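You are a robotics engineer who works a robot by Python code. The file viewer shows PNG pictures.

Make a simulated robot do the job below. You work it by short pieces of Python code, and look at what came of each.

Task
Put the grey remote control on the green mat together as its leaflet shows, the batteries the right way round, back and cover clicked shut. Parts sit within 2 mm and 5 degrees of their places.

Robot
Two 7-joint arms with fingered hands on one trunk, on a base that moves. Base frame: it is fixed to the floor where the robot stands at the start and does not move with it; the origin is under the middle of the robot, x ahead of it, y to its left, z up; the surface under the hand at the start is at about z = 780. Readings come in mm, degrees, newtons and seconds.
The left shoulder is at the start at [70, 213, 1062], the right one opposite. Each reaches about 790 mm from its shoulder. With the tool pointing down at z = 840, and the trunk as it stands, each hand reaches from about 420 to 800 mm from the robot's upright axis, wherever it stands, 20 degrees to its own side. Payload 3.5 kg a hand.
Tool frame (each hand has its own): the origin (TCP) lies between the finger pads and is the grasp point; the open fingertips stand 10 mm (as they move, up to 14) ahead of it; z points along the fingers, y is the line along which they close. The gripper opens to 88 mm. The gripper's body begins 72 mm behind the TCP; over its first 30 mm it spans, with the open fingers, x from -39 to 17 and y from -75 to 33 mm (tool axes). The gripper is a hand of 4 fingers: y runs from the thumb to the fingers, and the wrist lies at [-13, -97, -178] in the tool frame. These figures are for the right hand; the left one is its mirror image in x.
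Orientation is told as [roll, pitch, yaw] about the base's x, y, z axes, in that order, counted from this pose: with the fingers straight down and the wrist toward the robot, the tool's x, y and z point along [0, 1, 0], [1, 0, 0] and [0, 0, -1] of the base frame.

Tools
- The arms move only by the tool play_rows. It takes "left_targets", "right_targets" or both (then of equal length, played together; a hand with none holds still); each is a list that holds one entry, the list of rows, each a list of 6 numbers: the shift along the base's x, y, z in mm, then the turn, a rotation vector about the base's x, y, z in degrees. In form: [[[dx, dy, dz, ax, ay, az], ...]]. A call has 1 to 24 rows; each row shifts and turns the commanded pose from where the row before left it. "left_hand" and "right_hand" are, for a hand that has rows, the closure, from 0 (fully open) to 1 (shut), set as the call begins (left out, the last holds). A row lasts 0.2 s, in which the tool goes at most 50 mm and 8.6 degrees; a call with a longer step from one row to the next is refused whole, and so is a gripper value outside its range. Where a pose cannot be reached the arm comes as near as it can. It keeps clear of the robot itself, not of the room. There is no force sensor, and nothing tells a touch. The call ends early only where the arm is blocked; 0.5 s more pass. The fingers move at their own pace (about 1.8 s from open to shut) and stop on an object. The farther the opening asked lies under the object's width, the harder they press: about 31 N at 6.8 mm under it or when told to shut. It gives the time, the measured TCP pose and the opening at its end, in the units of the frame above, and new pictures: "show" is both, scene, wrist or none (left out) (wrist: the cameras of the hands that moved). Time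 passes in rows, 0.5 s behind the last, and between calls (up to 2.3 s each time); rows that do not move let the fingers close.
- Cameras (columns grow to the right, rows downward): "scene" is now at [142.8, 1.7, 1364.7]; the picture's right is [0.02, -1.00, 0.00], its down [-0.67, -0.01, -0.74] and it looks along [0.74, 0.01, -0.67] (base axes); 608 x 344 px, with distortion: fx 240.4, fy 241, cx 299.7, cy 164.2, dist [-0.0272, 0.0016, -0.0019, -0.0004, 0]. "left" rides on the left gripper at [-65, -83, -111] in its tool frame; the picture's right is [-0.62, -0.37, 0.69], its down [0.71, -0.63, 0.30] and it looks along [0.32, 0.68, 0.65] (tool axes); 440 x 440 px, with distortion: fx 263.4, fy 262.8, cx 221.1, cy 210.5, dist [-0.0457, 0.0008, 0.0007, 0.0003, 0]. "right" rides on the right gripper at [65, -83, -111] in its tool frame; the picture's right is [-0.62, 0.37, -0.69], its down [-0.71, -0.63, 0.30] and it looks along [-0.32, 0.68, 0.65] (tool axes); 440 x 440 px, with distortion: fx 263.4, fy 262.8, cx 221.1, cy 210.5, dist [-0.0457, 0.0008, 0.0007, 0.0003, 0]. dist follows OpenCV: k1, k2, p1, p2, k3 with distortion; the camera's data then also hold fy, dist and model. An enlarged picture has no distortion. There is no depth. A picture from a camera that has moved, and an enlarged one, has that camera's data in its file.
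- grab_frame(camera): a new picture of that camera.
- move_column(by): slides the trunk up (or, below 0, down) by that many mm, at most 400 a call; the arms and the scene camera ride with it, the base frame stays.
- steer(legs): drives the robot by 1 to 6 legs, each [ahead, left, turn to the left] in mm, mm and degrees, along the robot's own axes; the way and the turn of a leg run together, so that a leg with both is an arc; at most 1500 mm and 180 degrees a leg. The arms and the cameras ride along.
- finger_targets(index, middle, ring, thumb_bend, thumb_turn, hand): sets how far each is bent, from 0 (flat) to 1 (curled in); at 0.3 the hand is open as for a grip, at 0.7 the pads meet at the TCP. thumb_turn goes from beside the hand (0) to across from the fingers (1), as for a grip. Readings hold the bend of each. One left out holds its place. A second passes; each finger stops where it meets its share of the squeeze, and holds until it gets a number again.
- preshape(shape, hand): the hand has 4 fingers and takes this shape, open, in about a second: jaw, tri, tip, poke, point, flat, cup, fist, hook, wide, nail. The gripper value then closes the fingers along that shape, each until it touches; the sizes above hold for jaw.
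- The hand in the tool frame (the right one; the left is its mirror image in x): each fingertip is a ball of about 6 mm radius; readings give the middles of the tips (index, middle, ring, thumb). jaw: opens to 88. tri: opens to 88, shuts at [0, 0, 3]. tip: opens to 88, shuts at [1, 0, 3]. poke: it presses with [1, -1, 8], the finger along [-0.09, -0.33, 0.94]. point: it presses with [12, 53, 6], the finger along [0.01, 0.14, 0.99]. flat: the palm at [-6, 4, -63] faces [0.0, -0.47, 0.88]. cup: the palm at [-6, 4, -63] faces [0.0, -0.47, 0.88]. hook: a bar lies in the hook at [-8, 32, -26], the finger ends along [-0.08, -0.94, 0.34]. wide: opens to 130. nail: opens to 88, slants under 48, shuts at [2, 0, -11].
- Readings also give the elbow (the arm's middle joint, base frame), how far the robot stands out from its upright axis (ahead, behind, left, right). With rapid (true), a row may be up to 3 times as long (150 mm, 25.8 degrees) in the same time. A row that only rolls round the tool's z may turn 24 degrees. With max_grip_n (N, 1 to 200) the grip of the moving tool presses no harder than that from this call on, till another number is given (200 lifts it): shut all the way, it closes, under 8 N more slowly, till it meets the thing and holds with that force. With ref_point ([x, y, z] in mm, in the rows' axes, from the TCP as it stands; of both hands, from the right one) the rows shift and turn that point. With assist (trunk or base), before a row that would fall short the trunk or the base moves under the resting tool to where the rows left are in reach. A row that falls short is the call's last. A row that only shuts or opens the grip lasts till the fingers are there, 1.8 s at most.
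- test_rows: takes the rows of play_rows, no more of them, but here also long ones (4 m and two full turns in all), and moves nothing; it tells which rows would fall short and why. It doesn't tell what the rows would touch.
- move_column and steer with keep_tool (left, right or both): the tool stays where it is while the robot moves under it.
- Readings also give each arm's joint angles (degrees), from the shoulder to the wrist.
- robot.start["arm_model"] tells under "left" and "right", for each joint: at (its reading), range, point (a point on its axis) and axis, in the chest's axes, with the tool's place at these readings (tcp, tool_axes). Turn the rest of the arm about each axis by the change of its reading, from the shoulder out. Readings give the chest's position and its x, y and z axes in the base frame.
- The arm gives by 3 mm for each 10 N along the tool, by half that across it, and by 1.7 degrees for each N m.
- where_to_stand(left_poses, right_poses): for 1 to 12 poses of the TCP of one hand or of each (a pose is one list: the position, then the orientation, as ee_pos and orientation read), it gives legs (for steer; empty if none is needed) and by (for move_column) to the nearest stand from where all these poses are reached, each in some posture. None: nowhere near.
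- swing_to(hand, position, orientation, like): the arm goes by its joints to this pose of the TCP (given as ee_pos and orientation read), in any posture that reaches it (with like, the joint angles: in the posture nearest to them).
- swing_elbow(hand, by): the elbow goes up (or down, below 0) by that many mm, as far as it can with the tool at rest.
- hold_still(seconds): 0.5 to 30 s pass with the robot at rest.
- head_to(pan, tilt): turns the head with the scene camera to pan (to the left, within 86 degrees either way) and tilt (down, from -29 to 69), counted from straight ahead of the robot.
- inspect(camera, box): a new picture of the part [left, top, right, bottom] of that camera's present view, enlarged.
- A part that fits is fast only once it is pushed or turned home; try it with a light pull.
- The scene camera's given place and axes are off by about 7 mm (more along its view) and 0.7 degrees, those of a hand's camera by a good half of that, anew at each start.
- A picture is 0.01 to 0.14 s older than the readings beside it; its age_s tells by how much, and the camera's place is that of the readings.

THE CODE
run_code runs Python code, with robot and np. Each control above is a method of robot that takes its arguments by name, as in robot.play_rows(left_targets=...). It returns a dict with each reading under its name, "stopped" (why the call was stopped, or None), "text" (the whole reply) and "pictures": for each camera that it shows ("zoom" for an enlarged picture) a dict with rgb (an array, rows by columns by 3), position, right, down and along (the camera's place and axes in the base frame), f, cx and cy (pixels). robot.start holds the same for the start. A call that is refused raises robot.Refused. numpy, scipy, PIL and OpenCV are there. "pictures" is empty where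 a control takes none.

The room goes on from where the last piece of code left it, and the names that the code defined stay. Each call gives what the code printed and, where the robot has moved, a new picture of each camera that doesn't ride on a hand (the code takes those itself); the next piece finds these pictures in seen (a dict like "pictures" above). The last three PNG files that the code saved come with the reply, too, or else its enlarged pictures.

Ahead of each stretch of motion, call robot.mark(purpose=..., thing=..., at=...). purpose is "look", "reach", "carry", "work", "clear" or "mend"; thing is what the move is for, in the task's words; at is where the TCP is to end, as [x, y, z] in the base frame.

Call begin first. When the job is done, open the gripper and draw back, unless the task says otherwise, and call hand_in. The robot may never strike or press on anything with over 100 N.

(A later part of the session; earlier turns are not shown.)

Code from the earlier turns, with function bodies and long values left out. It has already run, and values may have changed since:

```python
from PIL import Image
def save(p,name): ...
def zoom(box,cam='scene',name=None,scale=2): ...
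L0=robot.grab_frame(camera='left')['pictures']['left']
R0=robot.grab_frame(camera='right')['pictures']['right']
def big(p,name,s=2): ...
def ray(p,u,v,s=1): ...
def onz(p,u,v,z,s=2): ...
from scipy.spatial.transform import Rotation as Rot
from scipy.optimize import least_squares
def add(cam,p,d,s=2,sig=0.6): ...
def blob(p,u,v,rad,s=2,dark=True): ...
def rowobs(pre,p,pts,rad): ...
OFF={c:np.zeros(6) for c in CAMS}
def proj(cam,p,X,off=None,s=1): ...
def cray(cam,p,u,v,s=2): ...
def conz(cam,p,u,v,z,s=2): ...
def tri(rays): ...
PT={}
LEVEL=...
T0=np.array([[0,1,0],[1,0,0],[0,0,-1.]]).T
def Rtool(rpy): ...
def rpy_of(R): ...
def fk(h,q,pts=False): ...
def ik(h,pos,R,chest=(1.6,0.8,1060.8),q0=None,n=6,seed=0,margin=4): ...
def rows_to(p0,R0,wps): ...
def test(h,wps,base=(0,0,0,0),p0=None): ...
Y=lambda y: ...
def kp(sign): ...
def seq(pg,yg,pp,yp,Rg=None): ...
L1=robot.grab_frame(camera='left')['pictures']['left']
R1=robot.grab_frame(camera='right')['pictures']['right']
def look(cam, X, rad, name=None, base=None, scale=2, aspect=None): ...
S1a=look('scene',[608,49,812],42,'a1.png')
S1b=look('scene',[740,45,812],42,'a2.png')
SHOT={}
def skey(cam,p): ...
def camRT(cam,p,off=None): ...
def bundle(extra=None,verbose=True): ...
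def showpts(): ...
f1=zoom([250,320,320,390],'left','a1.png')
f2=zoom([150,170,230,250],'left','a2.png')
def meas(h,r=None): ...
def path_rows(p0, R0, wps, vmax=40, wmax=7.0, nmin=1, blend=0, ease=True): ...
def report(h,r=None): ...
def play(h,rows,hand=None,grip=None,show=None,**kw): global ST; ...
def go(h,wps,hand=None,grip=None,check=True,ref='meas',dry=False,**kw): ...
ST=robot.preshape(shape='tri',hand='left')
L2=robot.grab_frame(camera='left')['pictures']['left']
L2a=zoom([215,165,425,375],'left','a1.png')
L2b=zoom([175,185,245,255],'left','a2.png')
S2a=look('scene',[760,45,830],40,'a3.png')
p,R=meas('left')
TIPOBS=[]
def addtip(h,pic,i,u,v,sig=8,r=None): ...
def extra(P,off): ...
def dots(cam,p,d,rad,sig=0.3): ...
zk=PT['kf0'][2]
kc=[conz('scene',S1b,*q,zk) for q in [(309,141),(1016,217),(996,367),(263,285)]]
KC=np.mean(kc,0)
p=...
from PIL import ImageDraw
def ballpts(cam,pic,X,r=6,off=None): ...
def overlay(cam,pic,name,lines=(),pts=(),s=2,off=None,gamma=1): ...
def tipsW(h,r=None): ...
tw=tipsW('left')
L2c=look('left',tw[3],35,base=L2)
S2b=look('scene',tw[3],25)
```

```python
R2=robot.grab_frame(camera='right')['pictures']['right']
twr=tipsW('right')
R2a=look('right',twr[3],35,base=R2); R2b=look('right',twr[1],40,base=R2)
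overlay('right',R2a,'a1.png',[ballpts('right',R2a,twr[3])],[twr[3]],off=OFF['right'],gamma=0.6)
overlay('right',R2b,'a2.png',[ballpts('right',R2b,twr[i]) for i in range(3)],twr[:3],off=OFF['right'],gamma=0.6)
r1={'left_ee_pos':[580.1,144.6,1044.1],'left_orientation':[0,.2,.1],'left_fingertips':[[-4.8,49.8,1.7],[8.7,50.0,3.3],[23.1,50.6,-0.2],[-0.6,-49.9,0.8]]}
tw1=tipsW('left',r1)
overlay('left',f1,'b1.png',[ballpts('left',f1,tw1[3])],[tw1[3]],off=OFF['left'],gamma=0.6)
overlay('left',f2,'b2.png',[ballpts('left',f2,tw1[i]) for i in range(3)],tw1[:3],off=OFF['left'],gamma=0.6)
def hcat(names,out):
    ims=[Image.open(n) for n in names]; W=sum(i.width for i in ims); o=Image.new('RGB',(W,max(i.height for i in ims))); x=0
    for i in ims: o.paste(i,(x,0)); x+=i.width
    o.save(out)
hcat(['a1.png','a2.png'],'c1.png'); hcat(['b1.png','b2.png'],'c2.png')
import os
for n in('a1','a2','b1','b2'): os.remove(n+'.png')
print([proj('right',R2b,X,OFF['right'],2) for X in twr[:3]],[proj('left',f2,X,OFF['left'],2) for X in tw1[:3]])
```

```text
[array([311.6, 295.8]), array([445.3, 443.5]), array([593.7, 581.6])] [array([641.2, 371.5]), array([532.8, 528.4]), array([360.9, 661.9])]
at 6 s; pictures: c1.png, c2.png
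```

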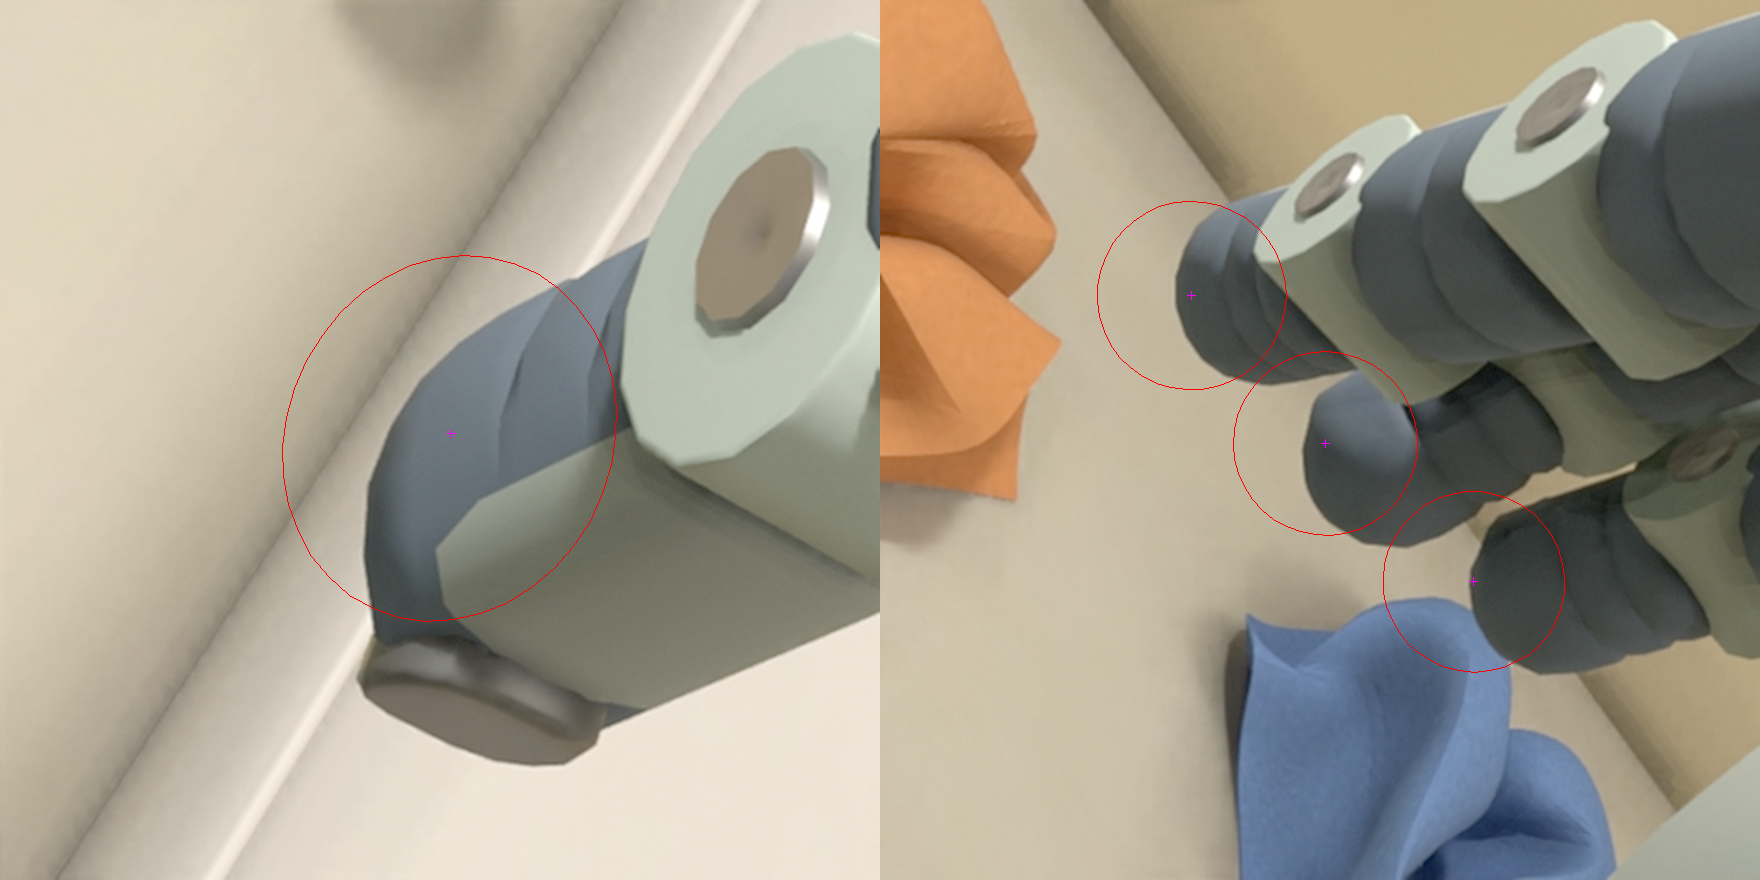

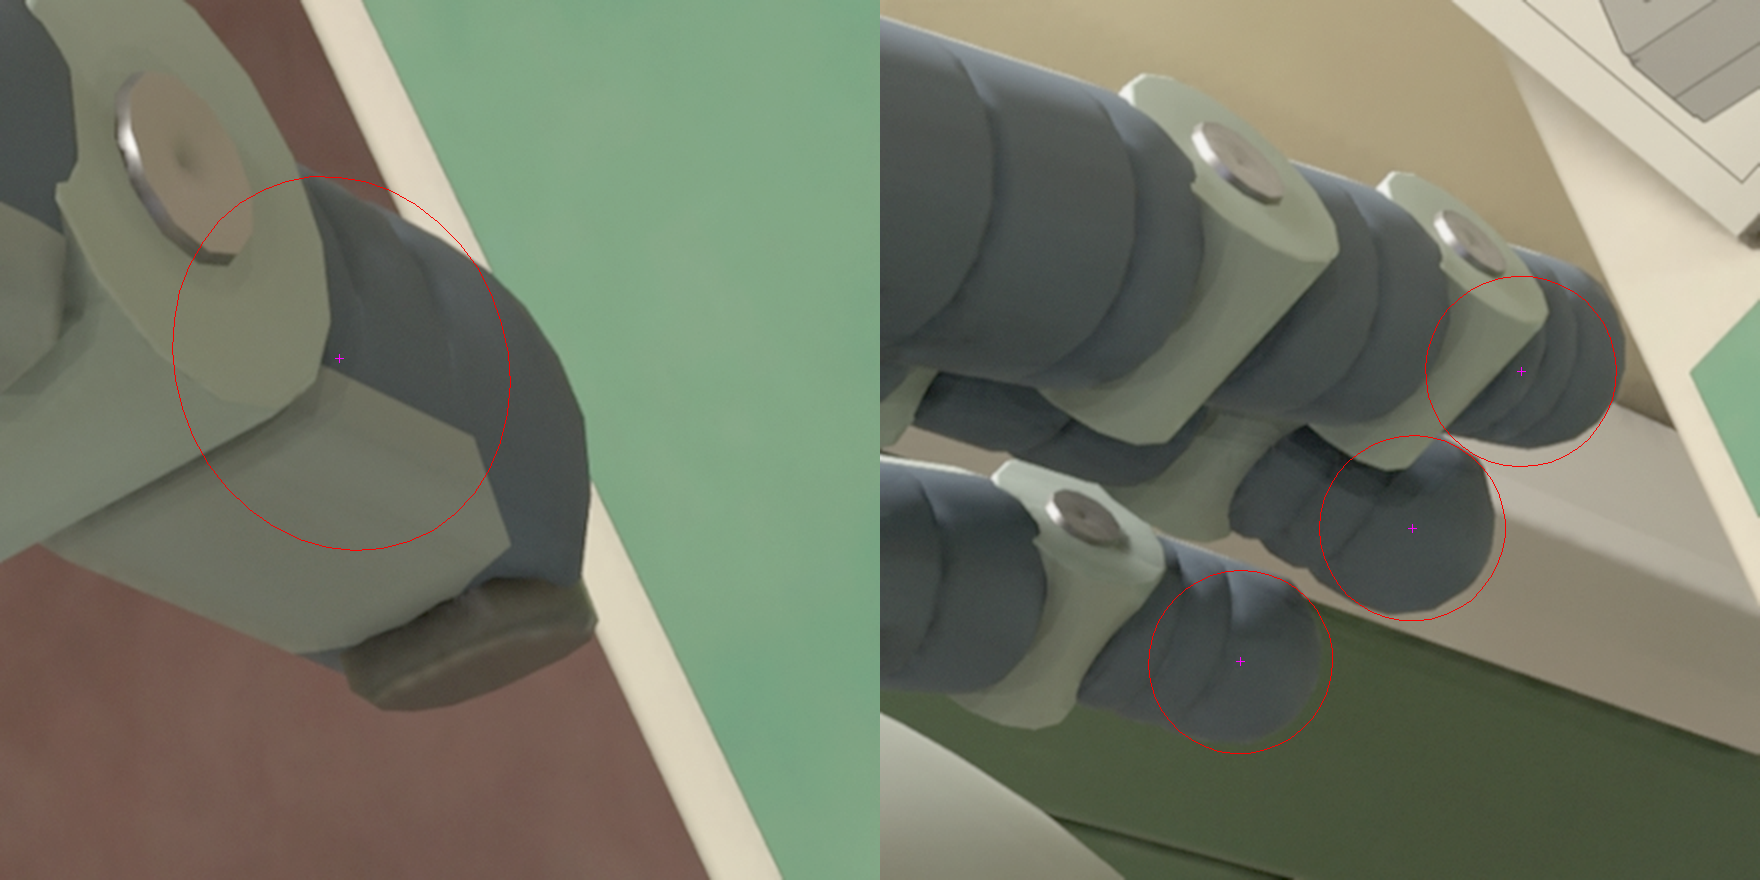

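```python
r1['right_ee_pos']=ST['right_ee_pos']
for i,q in enumerate([(650,353),(521,520),(349,651)]): addtip('left',f2,i,*q,sig=8,r=r1)
for i,q in enumerate([(390,290),(515,454),(682,583)]): addtip('right',R2b,i,*q,sig=8)
MIR=[(f2,(362,162),R2b,(683,105),150),(f2,(594,242),R2b,(447,183),168),(f2,(207,515),R2b,(820,450),178),(f1,(186,160),R2a,(763,232),118),(f1,(510,543),R2a,(437,548),125)]
pl,Rl=meas('left',r1); pr,Rr=meas('right')
def mirres(off):
    r=[]
    for a,qa,b,qb,D in MIR:
        R,t=camRT('left',a,off['left']); d=R@np.array([((qa[0]+.5)/2-.5-a['cx'])/a['f'],((qa[1]+.5)/2-.5-a['cy'])/a['f'],1]); X=t+D*d/np.linalg.norm(d)
        x=Rl.T@(X-pl)*[-1,1,1]; r+=list((proj('right',b,pr+Rr@x,off['right'],2)-qb)/4)
    return r
def extra(P,off):
    r=[]
    for g in LEVEL:
        z=np.array([P[n][2] for n in g if n in P]); r+=list((z-z.mean())/0.1)
    for c,p,X,uv,sg in TIPOBS: r+=list((proj(c,p,X,off[c],s=2)-uv)/sg)
    r+=mirres(off)
    r+=[(np.linalg.norm(P[k+'0']-P[k+'5'])-110)/0.15 for k in('kf','kn','sf','sn')]
    return r
bundle(extra); showpts()
print(np.round(mirres(OFF),1))
for c,p,X,uv,sg in TIPOBS: print(c,proj(c,p,X,OFF[c],s=2)-uv)
zk=PT['kf0'][2]
kc=[conz('scene',S1b,*q,zk) for q in [(309,141),(1016,217),(996,367),(263,285)]]; KC=np.mean(kc,0); print(KC)
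print(proj('left',L2c,tw[3],OFF['left'],2),proj('scene',S2b,tw[3],s=2))
```

```text
rms 0.762
scene [-6.21, 1.05, 18.29, -0.73, -0.43, -0.47] [0.89, 0.97, 0.84, 0.09, 0.08, 0.07]
left [0.0, -0.19, 9.2, 0.04, -0.23, 0.1] [0.34, 0.29, 0.93, 0.08, 0.09, 0.07]
right [-4.61, 1.14, 4.64, 0.13, 0.39, -0.03] [0.36, 0.35, 0.95, 0.09, 0.09, 0.07]
pt sd [0.8 0.3 0.7]
shot rms [0.18, 0.26, 0.25, 0.03, 0.03, 0.03]
bFL [726.4 -50.9 809.9]; bFR [723.7 -98.7 809.9]; bNL [567.3 -41.3 809.9]; batA [ 699.2 -123.3  798.3]; bayFL [719.3 -58.6 809.9]; bayFR [717.3 -90.2 809.9]; bayNL [667.9 -55.6 809.9]; bayNR [666.2 -87.  809.9]; cFL [723.6 119.4 809.6]; cFR [722.5  92.8 793.9]; cNL [672.3 122.4 809.4]; cNR [671.3  95.9 793.9]; kf0 [788.4  97.  804.5]; kf5 [776.  -12.2 804.4]; kh1 [764.3 -25.  804.5]; khf [792.8 110.7 803.7]; khn [768.6 113.4 803.9]; kn0 [768.5  99.2 804.5]; kn5 [756.1 -10.  804.4]; pFL [ 771.3 -187.9  794.5]; ph1 [ 763.3 -207.6  794.5]; phl [ 625.8 -189.1  794.5]; phr [ 624.7 -213.1  794.5]; pin1 [618.5 119.8 807.1]; pinf [621.4 -18.4 807.1]; pinn [598.1 -17.2 807.1]; plus [708.3 -66.8 797.1]; sFL [643.5 129.1 807.2]; sFR [633.9 -30.4 807.2]; sNL [595.4 132.  807.2]; sNR [585.8 -27.5 807.2]; sf0 [627.8 105.3 801.7]; sf5 [620.8  -4.5 801.7]; sn0 [607.5 106.4 801.7]; sn5 [600.7  -3.3 801.7]; wFL [810.7 140.5 793.4]; wFR [ 786.1 -257.   793.4]; wNL [572.3 154.3 793.4]; chFL [ 692.6 -199.   795.6]; chFR [ 692.2 -210.1  795.7]; chNL [ 674.8 -198.   795.6]; chNR [ 674.6 -209.3  795.6]; pd1 [ 744.8 -209.2  794.5]; pd2 [ 717.4 -211.7  794.5]; pd3 [ 669.5 -206.   794.5]; plus2 [677.6 -79.4 797.1]
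[-1.4 -0.4 -0.3 -0.3  0.3 -0.8 -1.3 -1.   2.6 12.4]
left [ -7.  -13.3]
left [ 6.3 -6.4]
left [-12.    4.5]
left [ 5.7 -0.4]
left [1.1 6.3]
right [-3.4 10.5]
right [ 4.9 -4. ]
right [-13.1   6.5]
[772.1  43.4 804.5]
[468.7 468.6] [624.3 358. ]
at 6 s; pictures: none, as the robot has not moved
```

```python
KY=np.degrees(np.arctan2(*((PT['kf0']+PT['kn0']-PT['kf5']-PT['kn5'])[[1,0]])))-90; print(KY)
robot.mark(purpose='reach',thing='keypad',at=[772,43,808])
go('left',[([KC[0],KC[1],808.0],Y(KY))],hand=0.42,vmax=20)
L3=robot.grab_frame(camera='left')['pictures']['left']
L3a=look('left',[772,43,804],110,'a1.png',base=L3); S3a=look('scene',[765,43,804],40,'a2.png')
```

```text
-6.4974975820764485
left [767.8, 43.4, 804.3] [0.2, -0.1, -6.7] open 51.8 stop None t 7.1
  tips [[-6.9, 31.2, 4.3], [6.9, 31.3, 2.7], [20.9, -5.8, -46.0], [0.5, -31.6, 3.0]] q [114.8, 2.5, 36.4, 78.0, 31.2, 1.9, -15.1]
at 7 s; pictures: scene, a1.png, a2.png
```

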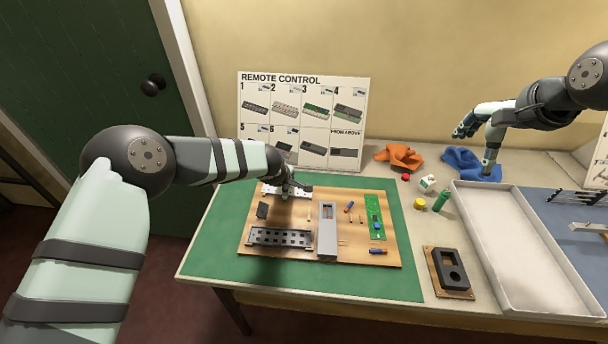

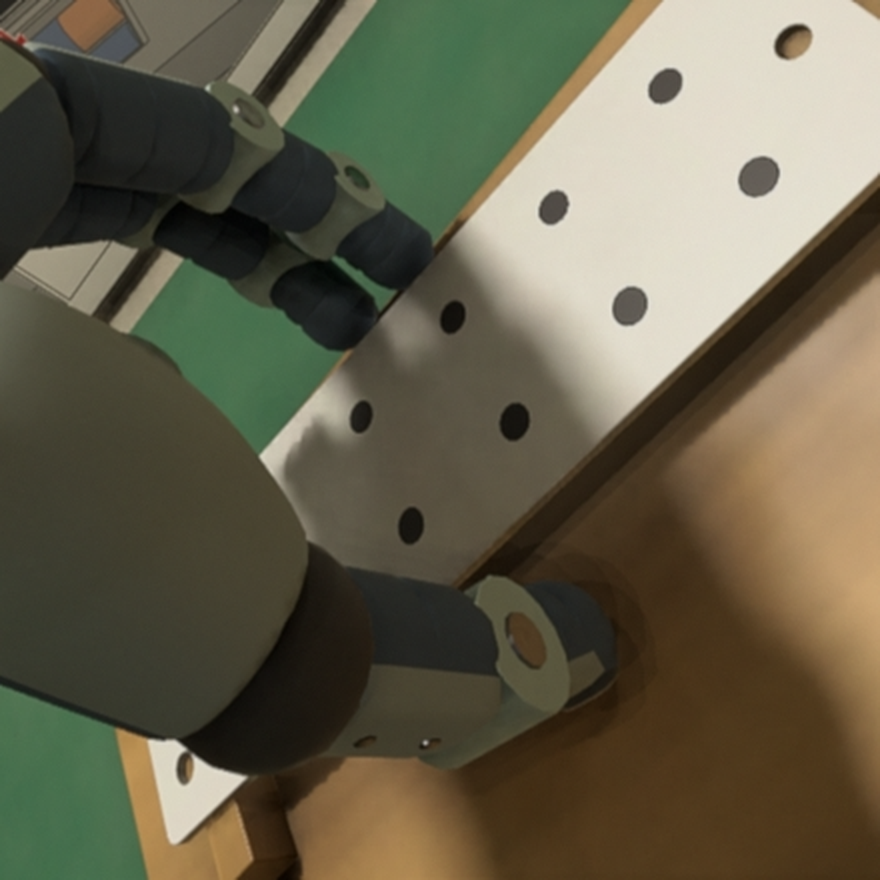

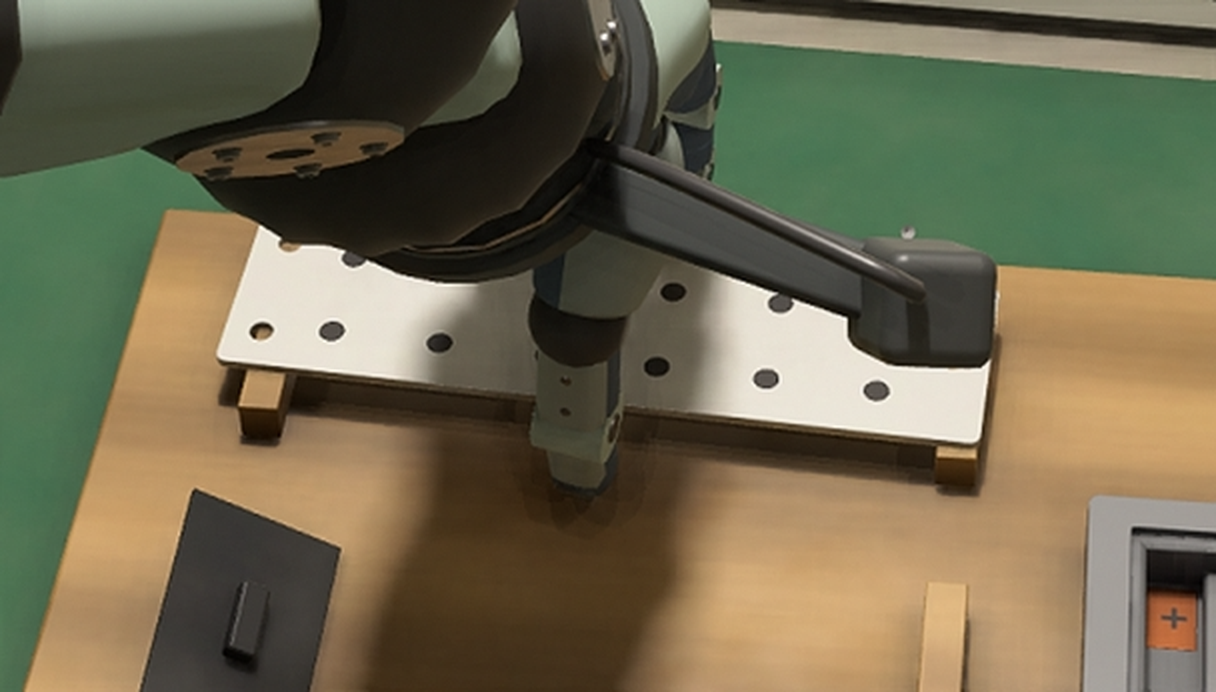

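```python
g=robot.grab_frame(camera='left'); print(g.keys()); print(g['text'])
L3r=g['pictures']['left']
def mount(pic,p,R):
    Rc=np.array([pic['right'],pic['down'],pic['along']]).T
    return R.T@(pic['position']-p), R.T@Rc
np.set_printoptions(precision=2,suppress=True)
for nm,pic,p,o in [('L0',L0,[440.2,159.4,1044.3],[.1,0,0]),('L1',L1,[580.1,144.6,1044.1],[0,.2,.1]),('f2',f2,[580.1,144.6,1044.1],[0,.2,.1]),('L2',L2,[772.8,42.4,864.8],[0,.2,-6.5]),('L2b',L2b,[772.8,42.4,864.8],[0,.2,-6.5]),('L3',L3,[767.8,43.4,804.3],[.2,-.1,-6.7]),('L3r',L3r,[767.8,43.4,804.3],[.2,-.1,-6.7])]:
    t,Rm=mount(pic,np.array(p),Rtool(o)); print(nm,pic['position'],t,np.round(Rm[:,2],4).tolist())
for nm,pic,p,o in [('R0',R0,[485.2,-283.6,1084.6],[0,.1,0]),('R1',R1,[623.7,-297.8,1084.2],[0,.2,0]),('R2b',R2b,pr,rpy_of(Rr))]:
    t,Rm=mount(pic,np.array(p),Rtool(o)); print(nm,pic['position'],t,np.round(Rm[:,2],4).tolist())
print(S1a['position'],S2a['position'],S3a['position'],seen['scene']['position'])
print(ST['text'])
```

```text
dict_keys(['stopped', 'text', 'taken', 'pictures'])
taken
L0 [ 357.    93.3 1155.7] [ -65.91  -83.2  -111.52] [0.323, 0.6842, 0.6539]
L1 [ 496.6   78.2 1155.1] [ -66.25  -84.   -110.71] [0.3227, 0.6851, 0.6529]
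f2 [ 496.6   78.2 1155.1] [ -66.25  -84.   -110.71] [0.3227, 0.6851, 0.6529]
L2 [682.2 -13.  975.7] [ -65.3   -84.13 -110.61] [0.3239, 0.6838, 0.6539]
L2b [682.2 -13.  975.7] [ -65.3   -84.13 -110.61] [0.3239, 0.6838, 0.6539]
L3 [679.5 -14.7 917.9] [ -67.61  -80.72 -113.98] [0.3256, 0.6841, 0.6526]
L3r [679.5 -14.7 917.9] [ -67.61  -80.72 -113.98] [0.3256, 0.6841, 0.6526]
R0 [ 401.3 -217.4 1196.4] [  66.2   -84.09 -111.65] [-0.325, 0.6827, 0.6543]
R1 [ 541.  -232.  1196.8] [  65.8   -83.09 -112.31] [-0.3238, 0.6831, 0.6547]
R2b [ 539.6 -233.  1196.7] [  66.3   -83.3  -111.85] [-0.3242, 0.6837, 0.6538]
[ 281.7  -13.3 1364.5] [ 281.2  -13.9 1364.7] [ 281.1  -13.9 1364.7] [ 281.1  -13.9 1364.7]
time: 7.1
left_ee_pos: [767.8, 43.4, 804.3]
left_orientation: [0.2, -0.1, -6.7]
left_opening: 51.8
left_shape: tri
left_bend: [0.47, 0.47, 0.95, 0.46, 1.0]
left_fingertips: [[-6.9, 31.2, 4.3], [6.9, 31.3, 2.7], [20.9, -5.8, -46.0], [0.5, -31.6, 3.0]]
left_joint angles: [114.8, 2.5, 36.4, 78.0, 31.2, 1.9, -15.1]
left_elbow: [487.2, 191.9, 1166.0]
right_ee_pos: [622.6, -299.3, 1084.7]
right_orientation: [0.0, 0.1, 0.0]
right_opening: 87.7
right_shape: jaw
right_bend: [0.3, 0.3, 0.3, 0.3, 0.97]
right_fingertips: [[5.1, 49.2, 2.4], [-8.9, 50.1, 2.5], [-23.0, 50.5, 0.6], [0.3, -49.9, 1.0]]
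right_joint angles: [170.0, -12.0, -34.0, 108.9, -36.4, -27.3, 1.3]
right_elbow: [280.6, -182.8, 1343.7]
left joints allow a turn about the tool's z of: [80.0, -50.0]
trunk travel left (down, up): [-625.0, 215.0]
robot x, y, heading: [137.7, -15.1, -0.0]
stands out: [691.0, 265.0, 279.0, 339.0]
chest position: [140.8, -14.8, 1062.8]
chest axes: [[1.0, -0.0001, -0.0032], [0.0001, 1.0, 0.0004], [0.0032, -0.0004, 1.0]]
head pan, tilt: [1.0, 41.9]
at 7 s; pictures: none, as the robot has not moved
```

```python
MX=np.diag([-1,1,1.])
ms=[mount(L0,np.array([440.2,159.4,1044.3]),Rtool([.1,0,0])),mount(L1,np.array([580.1,144.6,1044.1]),Rtool([0,.2,.1]))]
for pic,p,o in [(R0,[485.2,-283.6,1084.6],[0,.1,0]),(R1,[623.7,-297.8,1084.2],[0,.2,0]),(R2b,pr,rpy_of(Rr)),(R2b,[622.6,-299.3,1084.7],[0,.1,0])]:
    t,Rm=mount(pic,np.array(p),Rtool(o)); ms.append((MX@t,MX@Rm@MX))
mt=np.mean([m[0] for m in ms],0); mR=Rot.from_matrix([m[1] for m in ms]).mean().as_matrix(); print(mt,np.std([m[0] for m in ms],0))
MOUNT={'left':(mt,mR),'right':(MX@mt,MX@mR@MX)}
def toolof(h,pic):
    camRT(h,pic); R=pic['_R']@MOUNT[h][1].T; return np.array(pic['position'])-R@MOUNT[h][0],R
FR={}
def now(h):
    FR[h]=robot.grab_frame(camera=h)['pictures'][h]; return toolof(h,FR[h])
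for pic in (L2,L3): p,R=toolof('left',pic); print(p,rpy_of(R))
TIPOBS=[]
def addtip(h,pic,tip,u,v,sig=8):
    p,R=toolof(h,pic); TIPOBS.append((h,pic,p+R@np.array(tip),np.array([u,v],float),sig))
addtip('left',L2b,[-6.4,34.6,4.1],584,385); addtip('left',L2b,[7.4,33.5,3.0],398,577)
for t,q in zip(r1['left_fingertips'],[(650,353),(521,520),(349,651)]): addtip('left',f2,t,*q)
for t,q in zip(ST['right_fingertips'],[(390,290),(515,454),(682,583)]): addtip('right',R2b,t,*q)
pl,Rl=toolof('left',f2); pr,Rr=toolof('right',R2b); MIR=MIR[:4]
print({n:proj('left',L3a,PT[n],s=2).round().tolist() for n in PT if n[0]=='k'})
dots('left',L3a,dict(kf2=(361,416),kf3=(453,317),kf4=(553,207),kf5=(665,86),kn2=(411,525),kn3=(514,421),kn4=(630,305),kn5=(758,176)),13)
bundle(extra); showpts()
for c,p,X,uv,sg in TIPOBS: print(c,proj(c,p,X,OFF[c],s=2)-uv)
print({k[:4]:np.round(v,2).tolist() for k,v in SHOT.items()})
zk=PT['kf0'][2]
kc=[conz('scene',S1b,*q,zk) for q in [(309,141),(1016,217),(996,367),(263,285)]]; KC=np.mean(kc,0); print(KC)
```

```text
[ -66.13  -83.48 -111.65] [0.2  0.41 0.49]
[772.26  43.37 863.81] [ 0.11  0.25 -6.6 ]
[770.43  41.84 806.8 ] [ 0.24 -0.19 -6.59]
{'kf0': [203.0, 605.0], 'kf1': [280.0, 522.0], 'kf2': [364.0, 432.0], 'kf3': [455.0, 333.0], 'kf4': [556.0, 225.0], 'kf5': [669.0, 104.0], 'kh1': [797.0, 62.0], 'khf': [158.0, 639.0], 'khn': [189.0, 780.0], 'kn0': [234.0, 720.0], 'kn1': [320.0, 636.0], 'kn2': [414.0, 543.0], 'kn3': [517.0, 440.0], 'kn4': [633.0, 325.0], 'kn5': [762.0, 197.0]}
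rms 0.596
scene [-7.06, 2.23, 18.41, -0.64, -0.33, -0.44] [0.88, 0.92, 0.82, 0.08, 0.08, 0.07]
left [0.67, 0.81, 9.58, 0.18, -0.25, 0.13] [0.29, 0.29, 0.91, 0.08, 0.08, 0.07]
right [-4.48, 0.97, 4.84, 0.06, 0.43, 0.04] [0.33, 0.34, 0.92, 0.09, 0.09, 0.07]
pt sd [0.79 0.34 0.71]
shot rms [0.13, 0.56, 0.24, 0.04, 0.02, 0.02]
bFL [726.82 -51.34 809.39]; bFR [724.07 -99.13 809.4 ]; bNL [567.4  -41.38 809.39]; batA [ 699.44 -123.72  797.76]; bayFL [719.68 -58.98 809.37]; bayFR [717.67 -90.63 809.41]; bayNL [668.17 -55.97 809.4 ]; bayNR [666.46 -87.4  809.42]; cFL [724.08 119.03 809.11]; cFR [723.07  92.48 793.37]; cNL [672.81 122.1  808.84]; cNR [671.75  95.61 793.33]; kf0 [788.99  96.58 804.01]; kf5 [776.4  -12.72 803.99]; kh1 [764.7  -25.5  804.06]; khf [793.35 110.28 803.26]; khn [769.16 113.04 803.4 ]; kn0 [769.05  98.81 804.  ]; kn5 [756.5  -10.46 803.97]; pFL [ 771.61 -188.55  794.01]; ph1 [ 763.57 -208.18  794.01]; phl [ 625.87 -189.48  794.01]; phr [ 624.81 -213.45  794.  ]; pin1 [618.9  119.59 806.5 ]; pinf [621.78 -18.67 806.5 ]; pinn [598.34 -17.36 806.5 ]; plus [708.57 -67.18 796.56]; sFL [644.03 128.88 806.58]; sFR [634.17 -30.62 806.58]; sNL [595.83 131.82 806.59]; sNR [586.04 -27.66 806.58]; sf0 [628.28 105.06 801.09]; sf5 [621.1   -4.73 801.1 ]; sn0 [607.95 106.27 801.07]; sn5 [600.99  -3.5  801.08]; wFL [811.34 140.01 793.  ]; wFR [ 786.2  -257.68  793.  ]; wNL [572.64 154.1  793.  ]; chFL [ 692.76 -199.46  795.11]; chFR [ 692.36 -210.61  795.15]; chNL [ 674.95 -198.41  795.11]; chNR [ 674.74 -209.77  795.14]; pd1 [ 745.   -209.77  794.01]; pd2 [ 717.55 -212.26  794.01]; pd3 [ 669.66 -206.44  794.01]; plus2 [677.86 -79.74 796.59]
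left [-10.64   1.24]
left [2.38 7.55]
left [-8.6  -2.41]
left [ 8.69 -6.97]
left [ 3.77 -0.15]
right [-4.68  5.16]
right [ 3.89 -9.2 ]
right [-13.82   1.38]
{('left', np.float64(357.0), np.float64(93.3), np.float64(1155.7)): [0.08, -0.07, 0.22, -0.0, 0.0, -0.01], ('left', np.float64(496.6), np.float64(78.2), np.float64(1155.1)): [-0.28, 0.26, -0.5, -0.02, -0.03, 0.02], ('right', np.float64(401.3), np.float64(-217.4), np.float64(1196.4)): [0.13, -0.33, 0.13, 0.05, 0.03, 0.04], ('scene', np.float64(142.8), np.float64(1.7), np.float64(1364.7)): [-0.03, -0.01, 0.26, -0.01, 0.01, 0.0], ('scene', np.float64(281.7), np.float64(-13.3), np.float64(1364.5)): [0.01, 0.05, -0.3, -0.01, -0.01, 0.0], ('right', np.float64(541.0), np.float64(-232.0), np.float64(1196.8)): [0.05, 0.17, -0.01, -0.03, 0.01, -0.03], ('left', np.float64(682.2), np.float64(-13.0), np.float64(975.7)): [0.16, -1.13, 0.14, 0.07, 0.0, -0.03], ('scene', np.float64(281.2), np.float64(-13.9), np.float64(1364.7)): [-0.01, -0.03, 0.05, 0.01, -0.0, -0.01], ('left', np.float64(679.5), np.float64(-14.7), np.float64(917.9)): [0.14, 1.14, -0.06, -0.04, 0.01, 0.03]}
[772.56  42.93 804.01]
at 7 s; pictures: none, as the robot has not moved
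```

```python
for n,q in dict(kn0=(331,330),kn1=(439,343),kn3=(656,367),kn4=(765,379),kn5=(876,390),kf3=(673,292)).items(): print(n,conz('scene',S3a,*blob(S3a,*q,9),zk)-PT[n])
# keypad model: x across (far +), y along (two-hole end +), origin at the middle of its top
Rk=Rot.from_euler('z',KY,degrees=True).as_matrix()
KM={n:Rk.T@(PT[n]-KC) for n in PT if n[0]=='k'}; print({n:KM[n].tolist() for n in ('kf0','kn0','kf5','kn5','kh1','khf','khn')})
def pnp(h,pics_obs,model,p0,R0,level=False):
    # pose of model in the TOOL frame from hand-camera pictures taken at one pose
    def res(x):
        Rm=Rot.from_rotvec(x[3:]).as_matrix()@R0; r=[]
        for pic,d in pics_obs:
            p,R=toolof(h,pic); X=np.array([p+R@(x[:3]+Rm@model[n]) for n in d])
            r.append((proj(h,pic,X,OFF[h],2)-np.array(list(d.values()))).ravel())
        return np.concatenate(r)
    s=least_squares(res,np.r_[p0,0,0,0]); sd=np.sqrt(np.diag(np.linalg.inv(s.jac.T@s.jac)))*max(0.5,np.std(s.fun))
    print('pnp rms',round(np.std(s.fun),2),'sd',sd[:3],np.degrees(sd[3:]))
    return s.x[:3],Rot.from_rotvec(s.x[3:]).as_matrix()@R0
for i in range(6):
    KM[f'kf{i}']=np.array([10,KM['kf0'][1] if i==0 else KM['kf0'][1]-22*i,0.]); KM[f'kn{i}']=np.array([-10,KM['kf0'][1]-22*i,0.])
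d={n:blob(L3a,*q,13) for n,q in dict(kf2=(361,416),kf3=(453,317),kf4=(553,207),kf5=(665,86),kn2=(411,525),kn3=(514,421),kn4=(630,305),kn5=(758,176)).items()}
kt,kR=pnp('left',[(L3a,d)],KM,[0,0,3],T0.T); print(kt,Rot.from_matrix(T0@kR).as_euler('xyz',degrees=True))
p,R=toolof('left',L3a); print(R.T@(KC-p))
```

```text
kn0 [-0.14  0.03  0.01]
kn1 [-0.32 -0.37  0.  ]
kn3 [-0.15  0.01  0.  ]
kn4 [-0.19  0.    0.02]
kn5 [-0.2   0.01  0.04]
kf3 [-0.23  0.03  0.02]
{'kf0': [10.250065899340632, 55.15513367766743, 0.0], 'kn0': [-9.813787243191289, 55.12356358545869, -0.007974814303906898], 'kf5': [10.113599112582653, -54.862022254975386, -0.021271345363743425], 'kn5': [-9.916112418471913, -54.86409330184449, -0.037460288871216114], 'kh1': [-0.06441795650880329, -68.88350633445467, 0.05800082374207706], 'khf': [13.03240744012306, 69.26767286438296, -0.7418119951514656], 'khn': [-11.307069790541256, 69.2715409646482, -0.6110117322380121]}
pnp rms 0.19 sd [0.05 0.09 0.11] [0.21 0.16 0.11]
[0.51 3.   2.38] [-0.36  0.08  0.  ]
[1.32 1.98 2.81]
at 7 s; pictures: none, as the robot has not moved
```

```python
ZR=[0.,0,0,0,0,0]
play('left',[[2.8,-0.2,1.0,0,0,0],ZR])
robot.mark(purpose='reach',thing='keypad',at=[773,42,808])
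play('left',[ZR]*3,hand=1.0,grip=6)
p,R=now('left'); print(p,rpy_of(R))
L4a=look('left',[772,43,804],110,'a1.png',base=FR['left'])
```

```text
left [771.8, 43.0, 807.9] [0.1, -0.1, -6.7] open 51.8 stop None t 7.6
  tips [[-6.9, 31.2, 4.3], [6.9, 31.3, 2.7], [20.9, -5.8, -46.0], [0.5, -31.6, 3.0]] q [114.6, 2.3, 36.3, 77.0, 31.1, 1.2, -15.4]
left [772.1, 42.9, 808.9] [0.2, -0.2, -6.7] open 35.2 stop None t 9.4
  tips [[-8.2, 22.8, 3.6], [7.4, 22.1, 3.0], [20.8, -5.1, -51.7], [-0.1, -26.1, 3.1]] q [114.7, 2.3, 36.4, 76.9, 31.1, 1.1, -15.4]
[773.31  44.65 809.39] [ 0.23 -0.19 -6.56]
at 9 s; pictures: scene, a1.png
```

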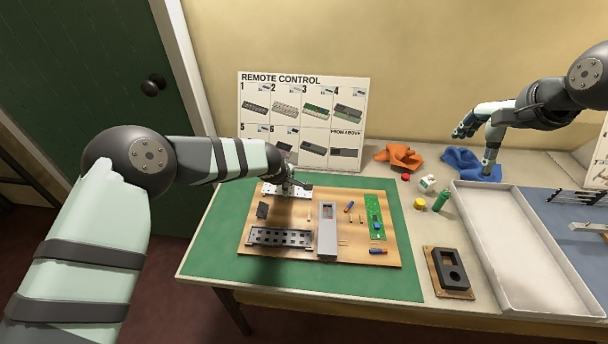

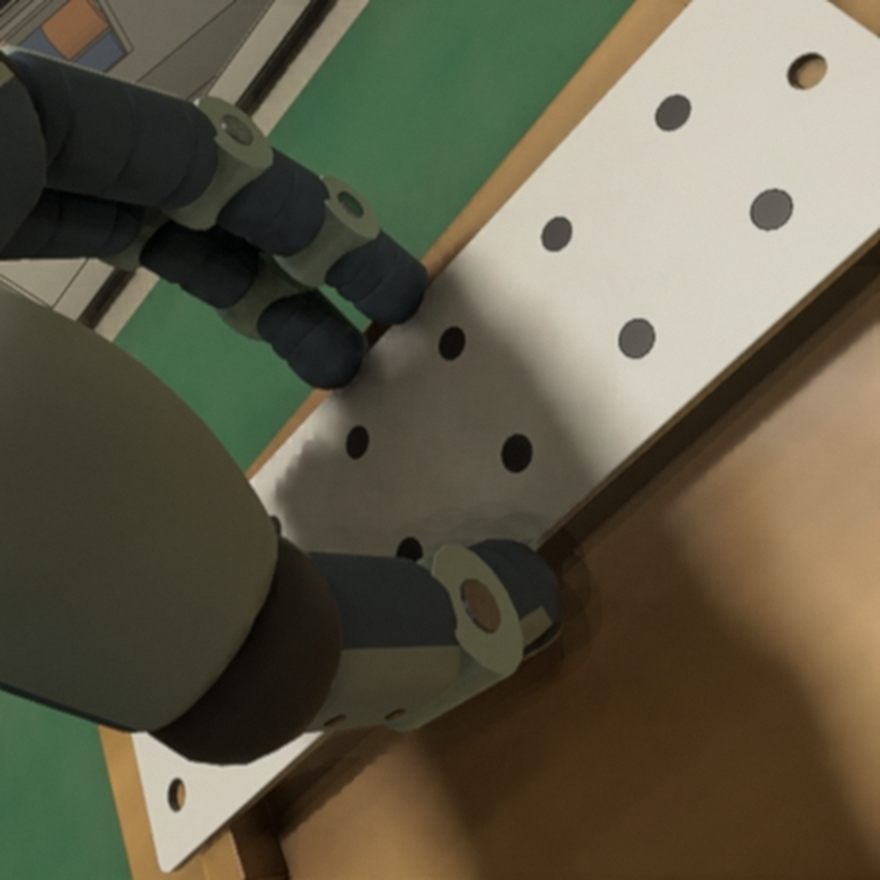

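```python
d={n:blob(L4a,*q,13) for n,q in dict(kf2=(357,442),kf3=(452,342),kf4=(556,233),kf5=(672,112),kn3=(516,452),kn4=(636,338),kn5=(771,209)).items()}
kt,kR=pnp('left',[(L4a,d)],KM,[0,0,3],T0.T); print(kt,Rot.from_matrix(T0@kR).as_euler('xyz',degrees=True))
p,R=toolof('left',L4a); tw=[p+R@np.array(t) for t in ST['left_fingertips']]
L4b=look('left',(tw[0]+tw[1])/2,35,base=FR['left']); L4c=look('left',tw[3],40,base=FR['left'])
def rect(w,l,z=0): return np.array([[w/2,l/2,z],[w/2,-l/2,z],[-w/2,-l/2,z],[-w/2,l/2,z],[w/2,l/2,z]])
def dens(P,n=20): return np.vstack([np.linspace(P[i],P[i+1],n) for i in range(len(P)-1)])
edge=dens((R@(kt[:,None]+kR@rect(41.3,154).T)).T+p)
overlay('left',L4b,'a1.png',[ballpts('left',L4b,tw[i]) for i in(0,1)]+[edge],tw[:2],off=OFF['left'],gamma=0.55)
overlay('left',L4c,'a2.png',[ballpts('left',L4c,tw[3]),edge],[tw[3]],off=OFF['left'],gamma=0.55)
S4a=look('scene',[765,43,804],40,'a3.png')
```

```text
pnp rms 0.08 sd [0.05 0.1  0.14] [0.25 0.18 0.11]
[ 0.01 -2.17  4.53] [-0.27  0.06 -0.45]
at 9 s; pictures: a1.png, a2.png, a3.png
```

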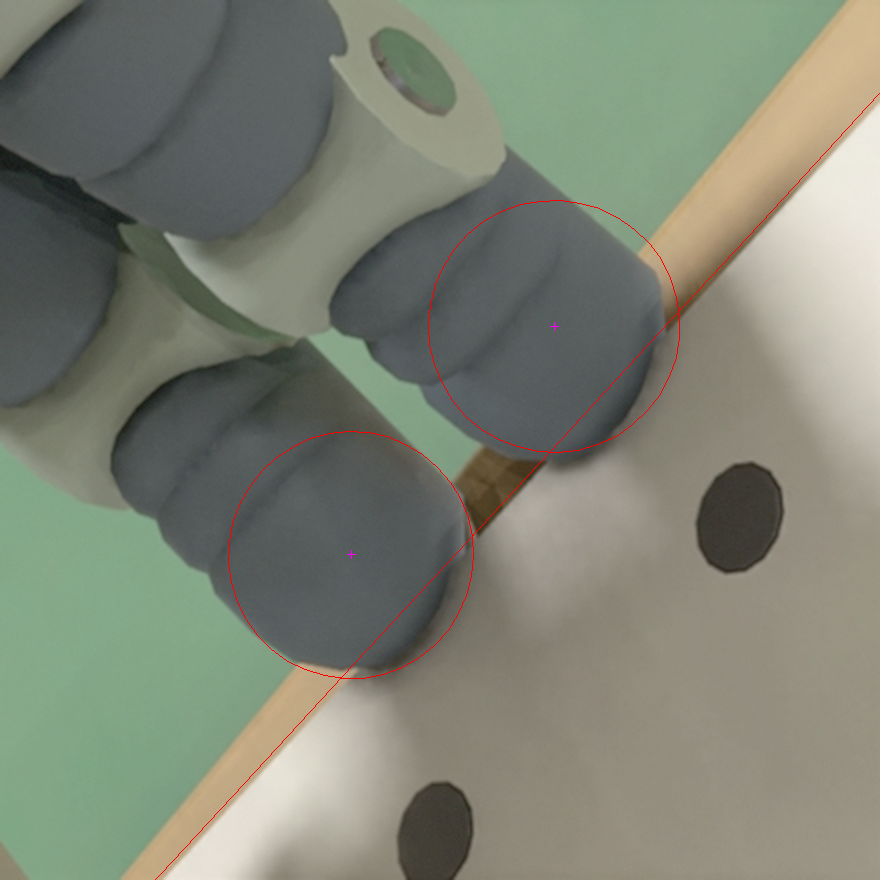

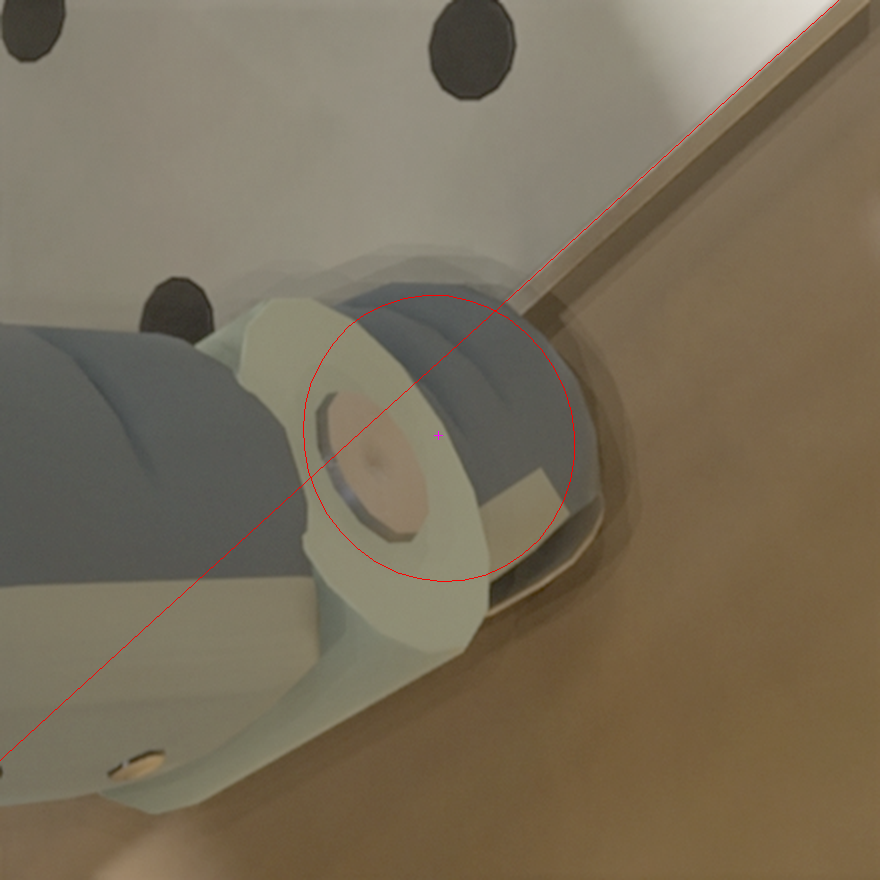

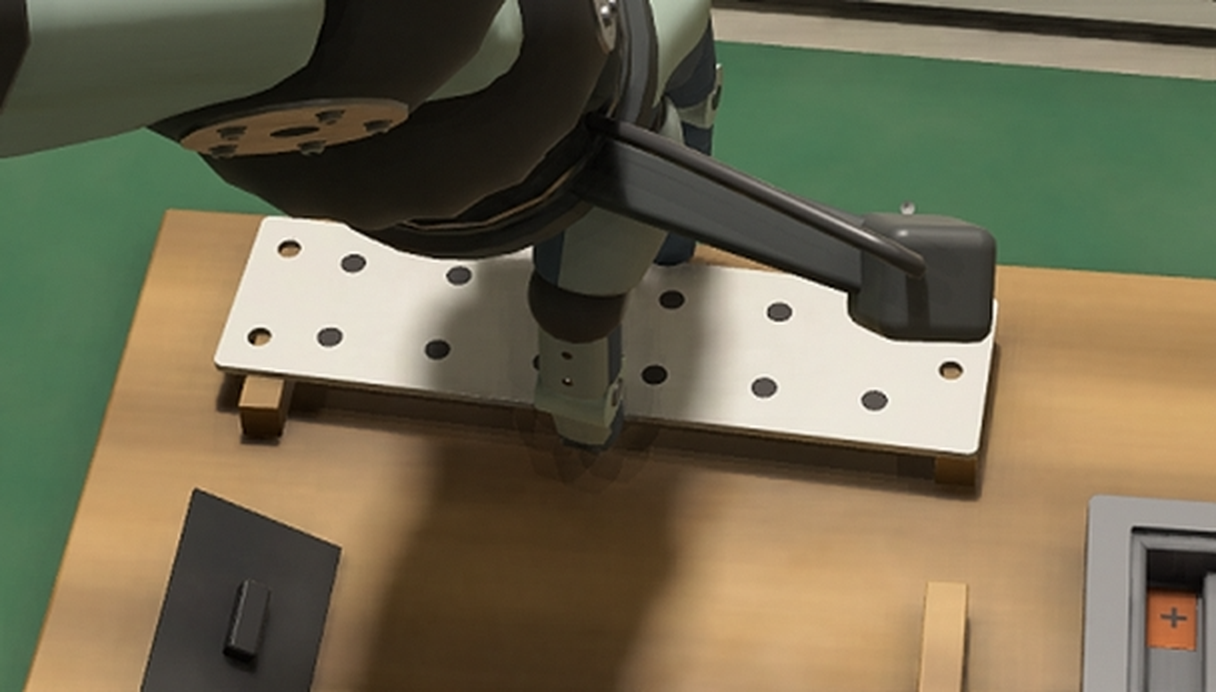

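```python
robot.mark(purpose='carry',thing='keypad',at=[611,50,818])
play('left',[[0,0,4,0,0,0],[0,0,7,0,0,0],[0,0,5,0,0,0]])
KD=['kf2','kf3','kf4','kf5','kn3','kn4','kn5']
def keyhand(name=None):
    global kt,kR
    p,R=now('left'); pic=look('left',p+R@kt,110,name,base=FR['left'])
    d={n:blob(pic,*proj('left',pic,p+R@(kt+kR@KM[n]),OFF['left'],2),13) for n in KD}
    kt,kR=pnp('left',[(pic,d)],KM,kt,kR); print('in hand',kt,Rot.from_matrix(T0@kR).as_euler('xyz',degrees=True),'tool',p,rpy_of(R)); return pic
L5a=keyhand('a1.png')
```

```text
left [770.3, 42.4, 823.0] [0.2, -0.1, -6.7] open 21.3 stop None t 10.5
  tips [[-7.2, 15.8, 3.0], [7.7, 15.4, 2.6], [21.0, -6.2, -48.0], [0.2, -16.5, 2.0]] q [116.8, 2.7, 36.8, 78.0, 31.8, 0.0, -15.1]
pnp rms 14.02 sd [1.46 2.41 3.11] [5.13 3.53 2.28]
in hand [-2.69 -9.17 -7.97] [-8.75  2.52 -6.32] tool [772.42  44.24 822.96] [ 0.21 -0.11 -6.63]
at 11 s; pictures: scene, a1.png
```

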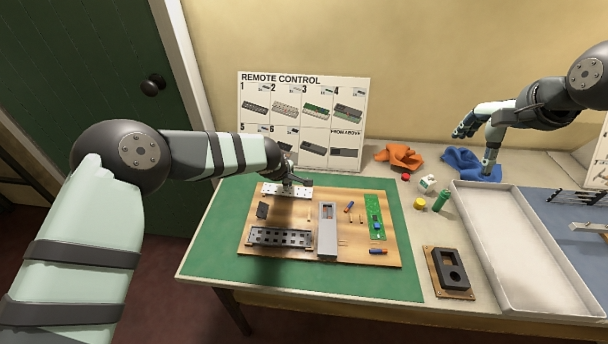

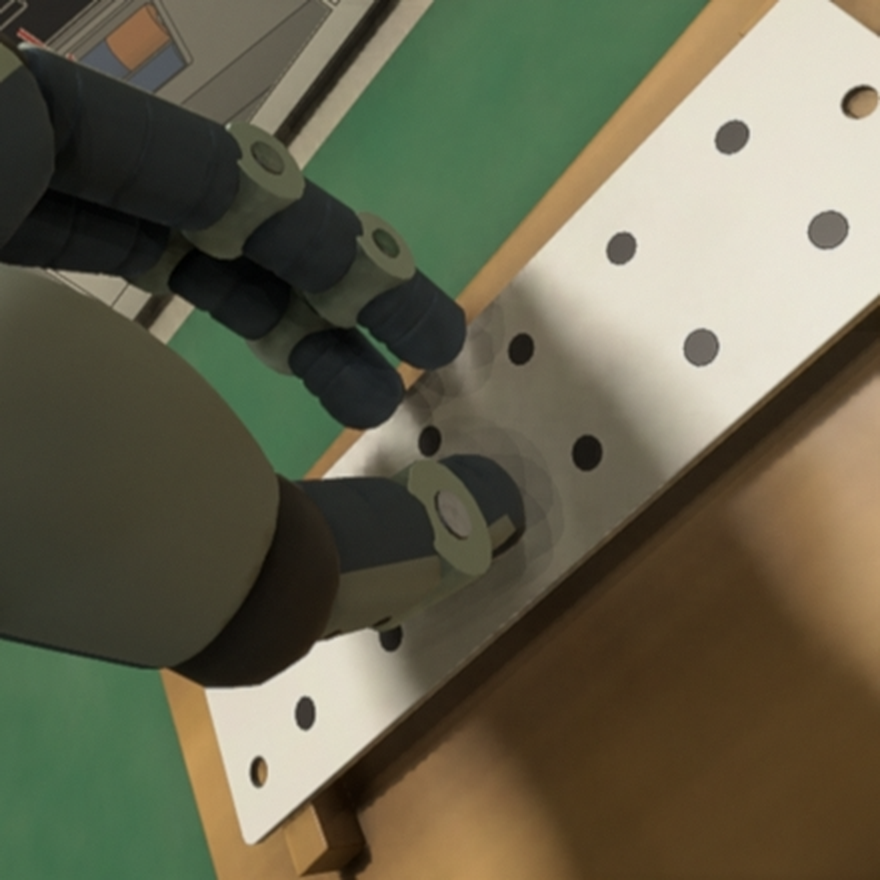

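```python
p,R=now('left'); print(p,rpy_of(R)); print(ST['text'])
L5b=look('left',[772,43,804],110,'a1.png',base=FR['left'])
S5a=look('scene',[765,43,804],40,'a2.png')
```

```text
[772.44  44.34 822.98] [ 0.2  -0.13 -6.61]
time: 10.5
left_ee_pos: [770.3, 42.4, 823.0]
left_orientation: [0.2, -0.1, -6.7]
left_opening: 21.3
left_shape: tri
left_bend: [0.61, 0.61, 0.96, 0.59, 1.0]
left_fingertips: [[-7.2, 15.8, 3.0], [7.7, 15.4, 2.6], [21.0, -6.2, -48.0], [0.2, -16.5, 2.0]]
left_joint angles: [116.8, 2.7, 36.8, 78.0, 31.8, 0.0, -15.1]
left_elbow: [482.1, 194.2, 1176.9]
right_ee_pos: [622.8, -299.4, 1084.7]
right_orientation: [0.0, 0.1, 0.0]
right_opening: 87.7
right_shape: jaw
right_bend: [0.3, 0.3, 0.3, 0.3, 0.97]
right_fingertips: [[5.1, 49.2, 2.4], [-8.9, 50.1, 2.5], [-23.0, 50.5, 0.6], [0.3, -49.9, 1.0]]
right_joint angles: [170.0, -12.0, -33.9, 108.9, -36.3, -27.3, 1.3]
right_elbow: [278.0, -182.7, 1344.5]
left joints allow a turn about the tool's z of: [80.0, -50.0]
trunk travel left (down, up): [-625.0, 215.0]
robot x, y, heading: [137.7, -15.1, -0.0]
stands out: [684.0, 265.0, 279.0, 339.0]
chest position: [140.9, -14.8, 1062.8]
chest axes: [[1.0, -0.0001, -0.0033], [0.0001, 1.0, 0.0005], [0.0033, -0.0005, 1.0]]
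head pan, tilt: [1.0, 41.9]
at 11 s; pictures: a1.png, a2.png
```

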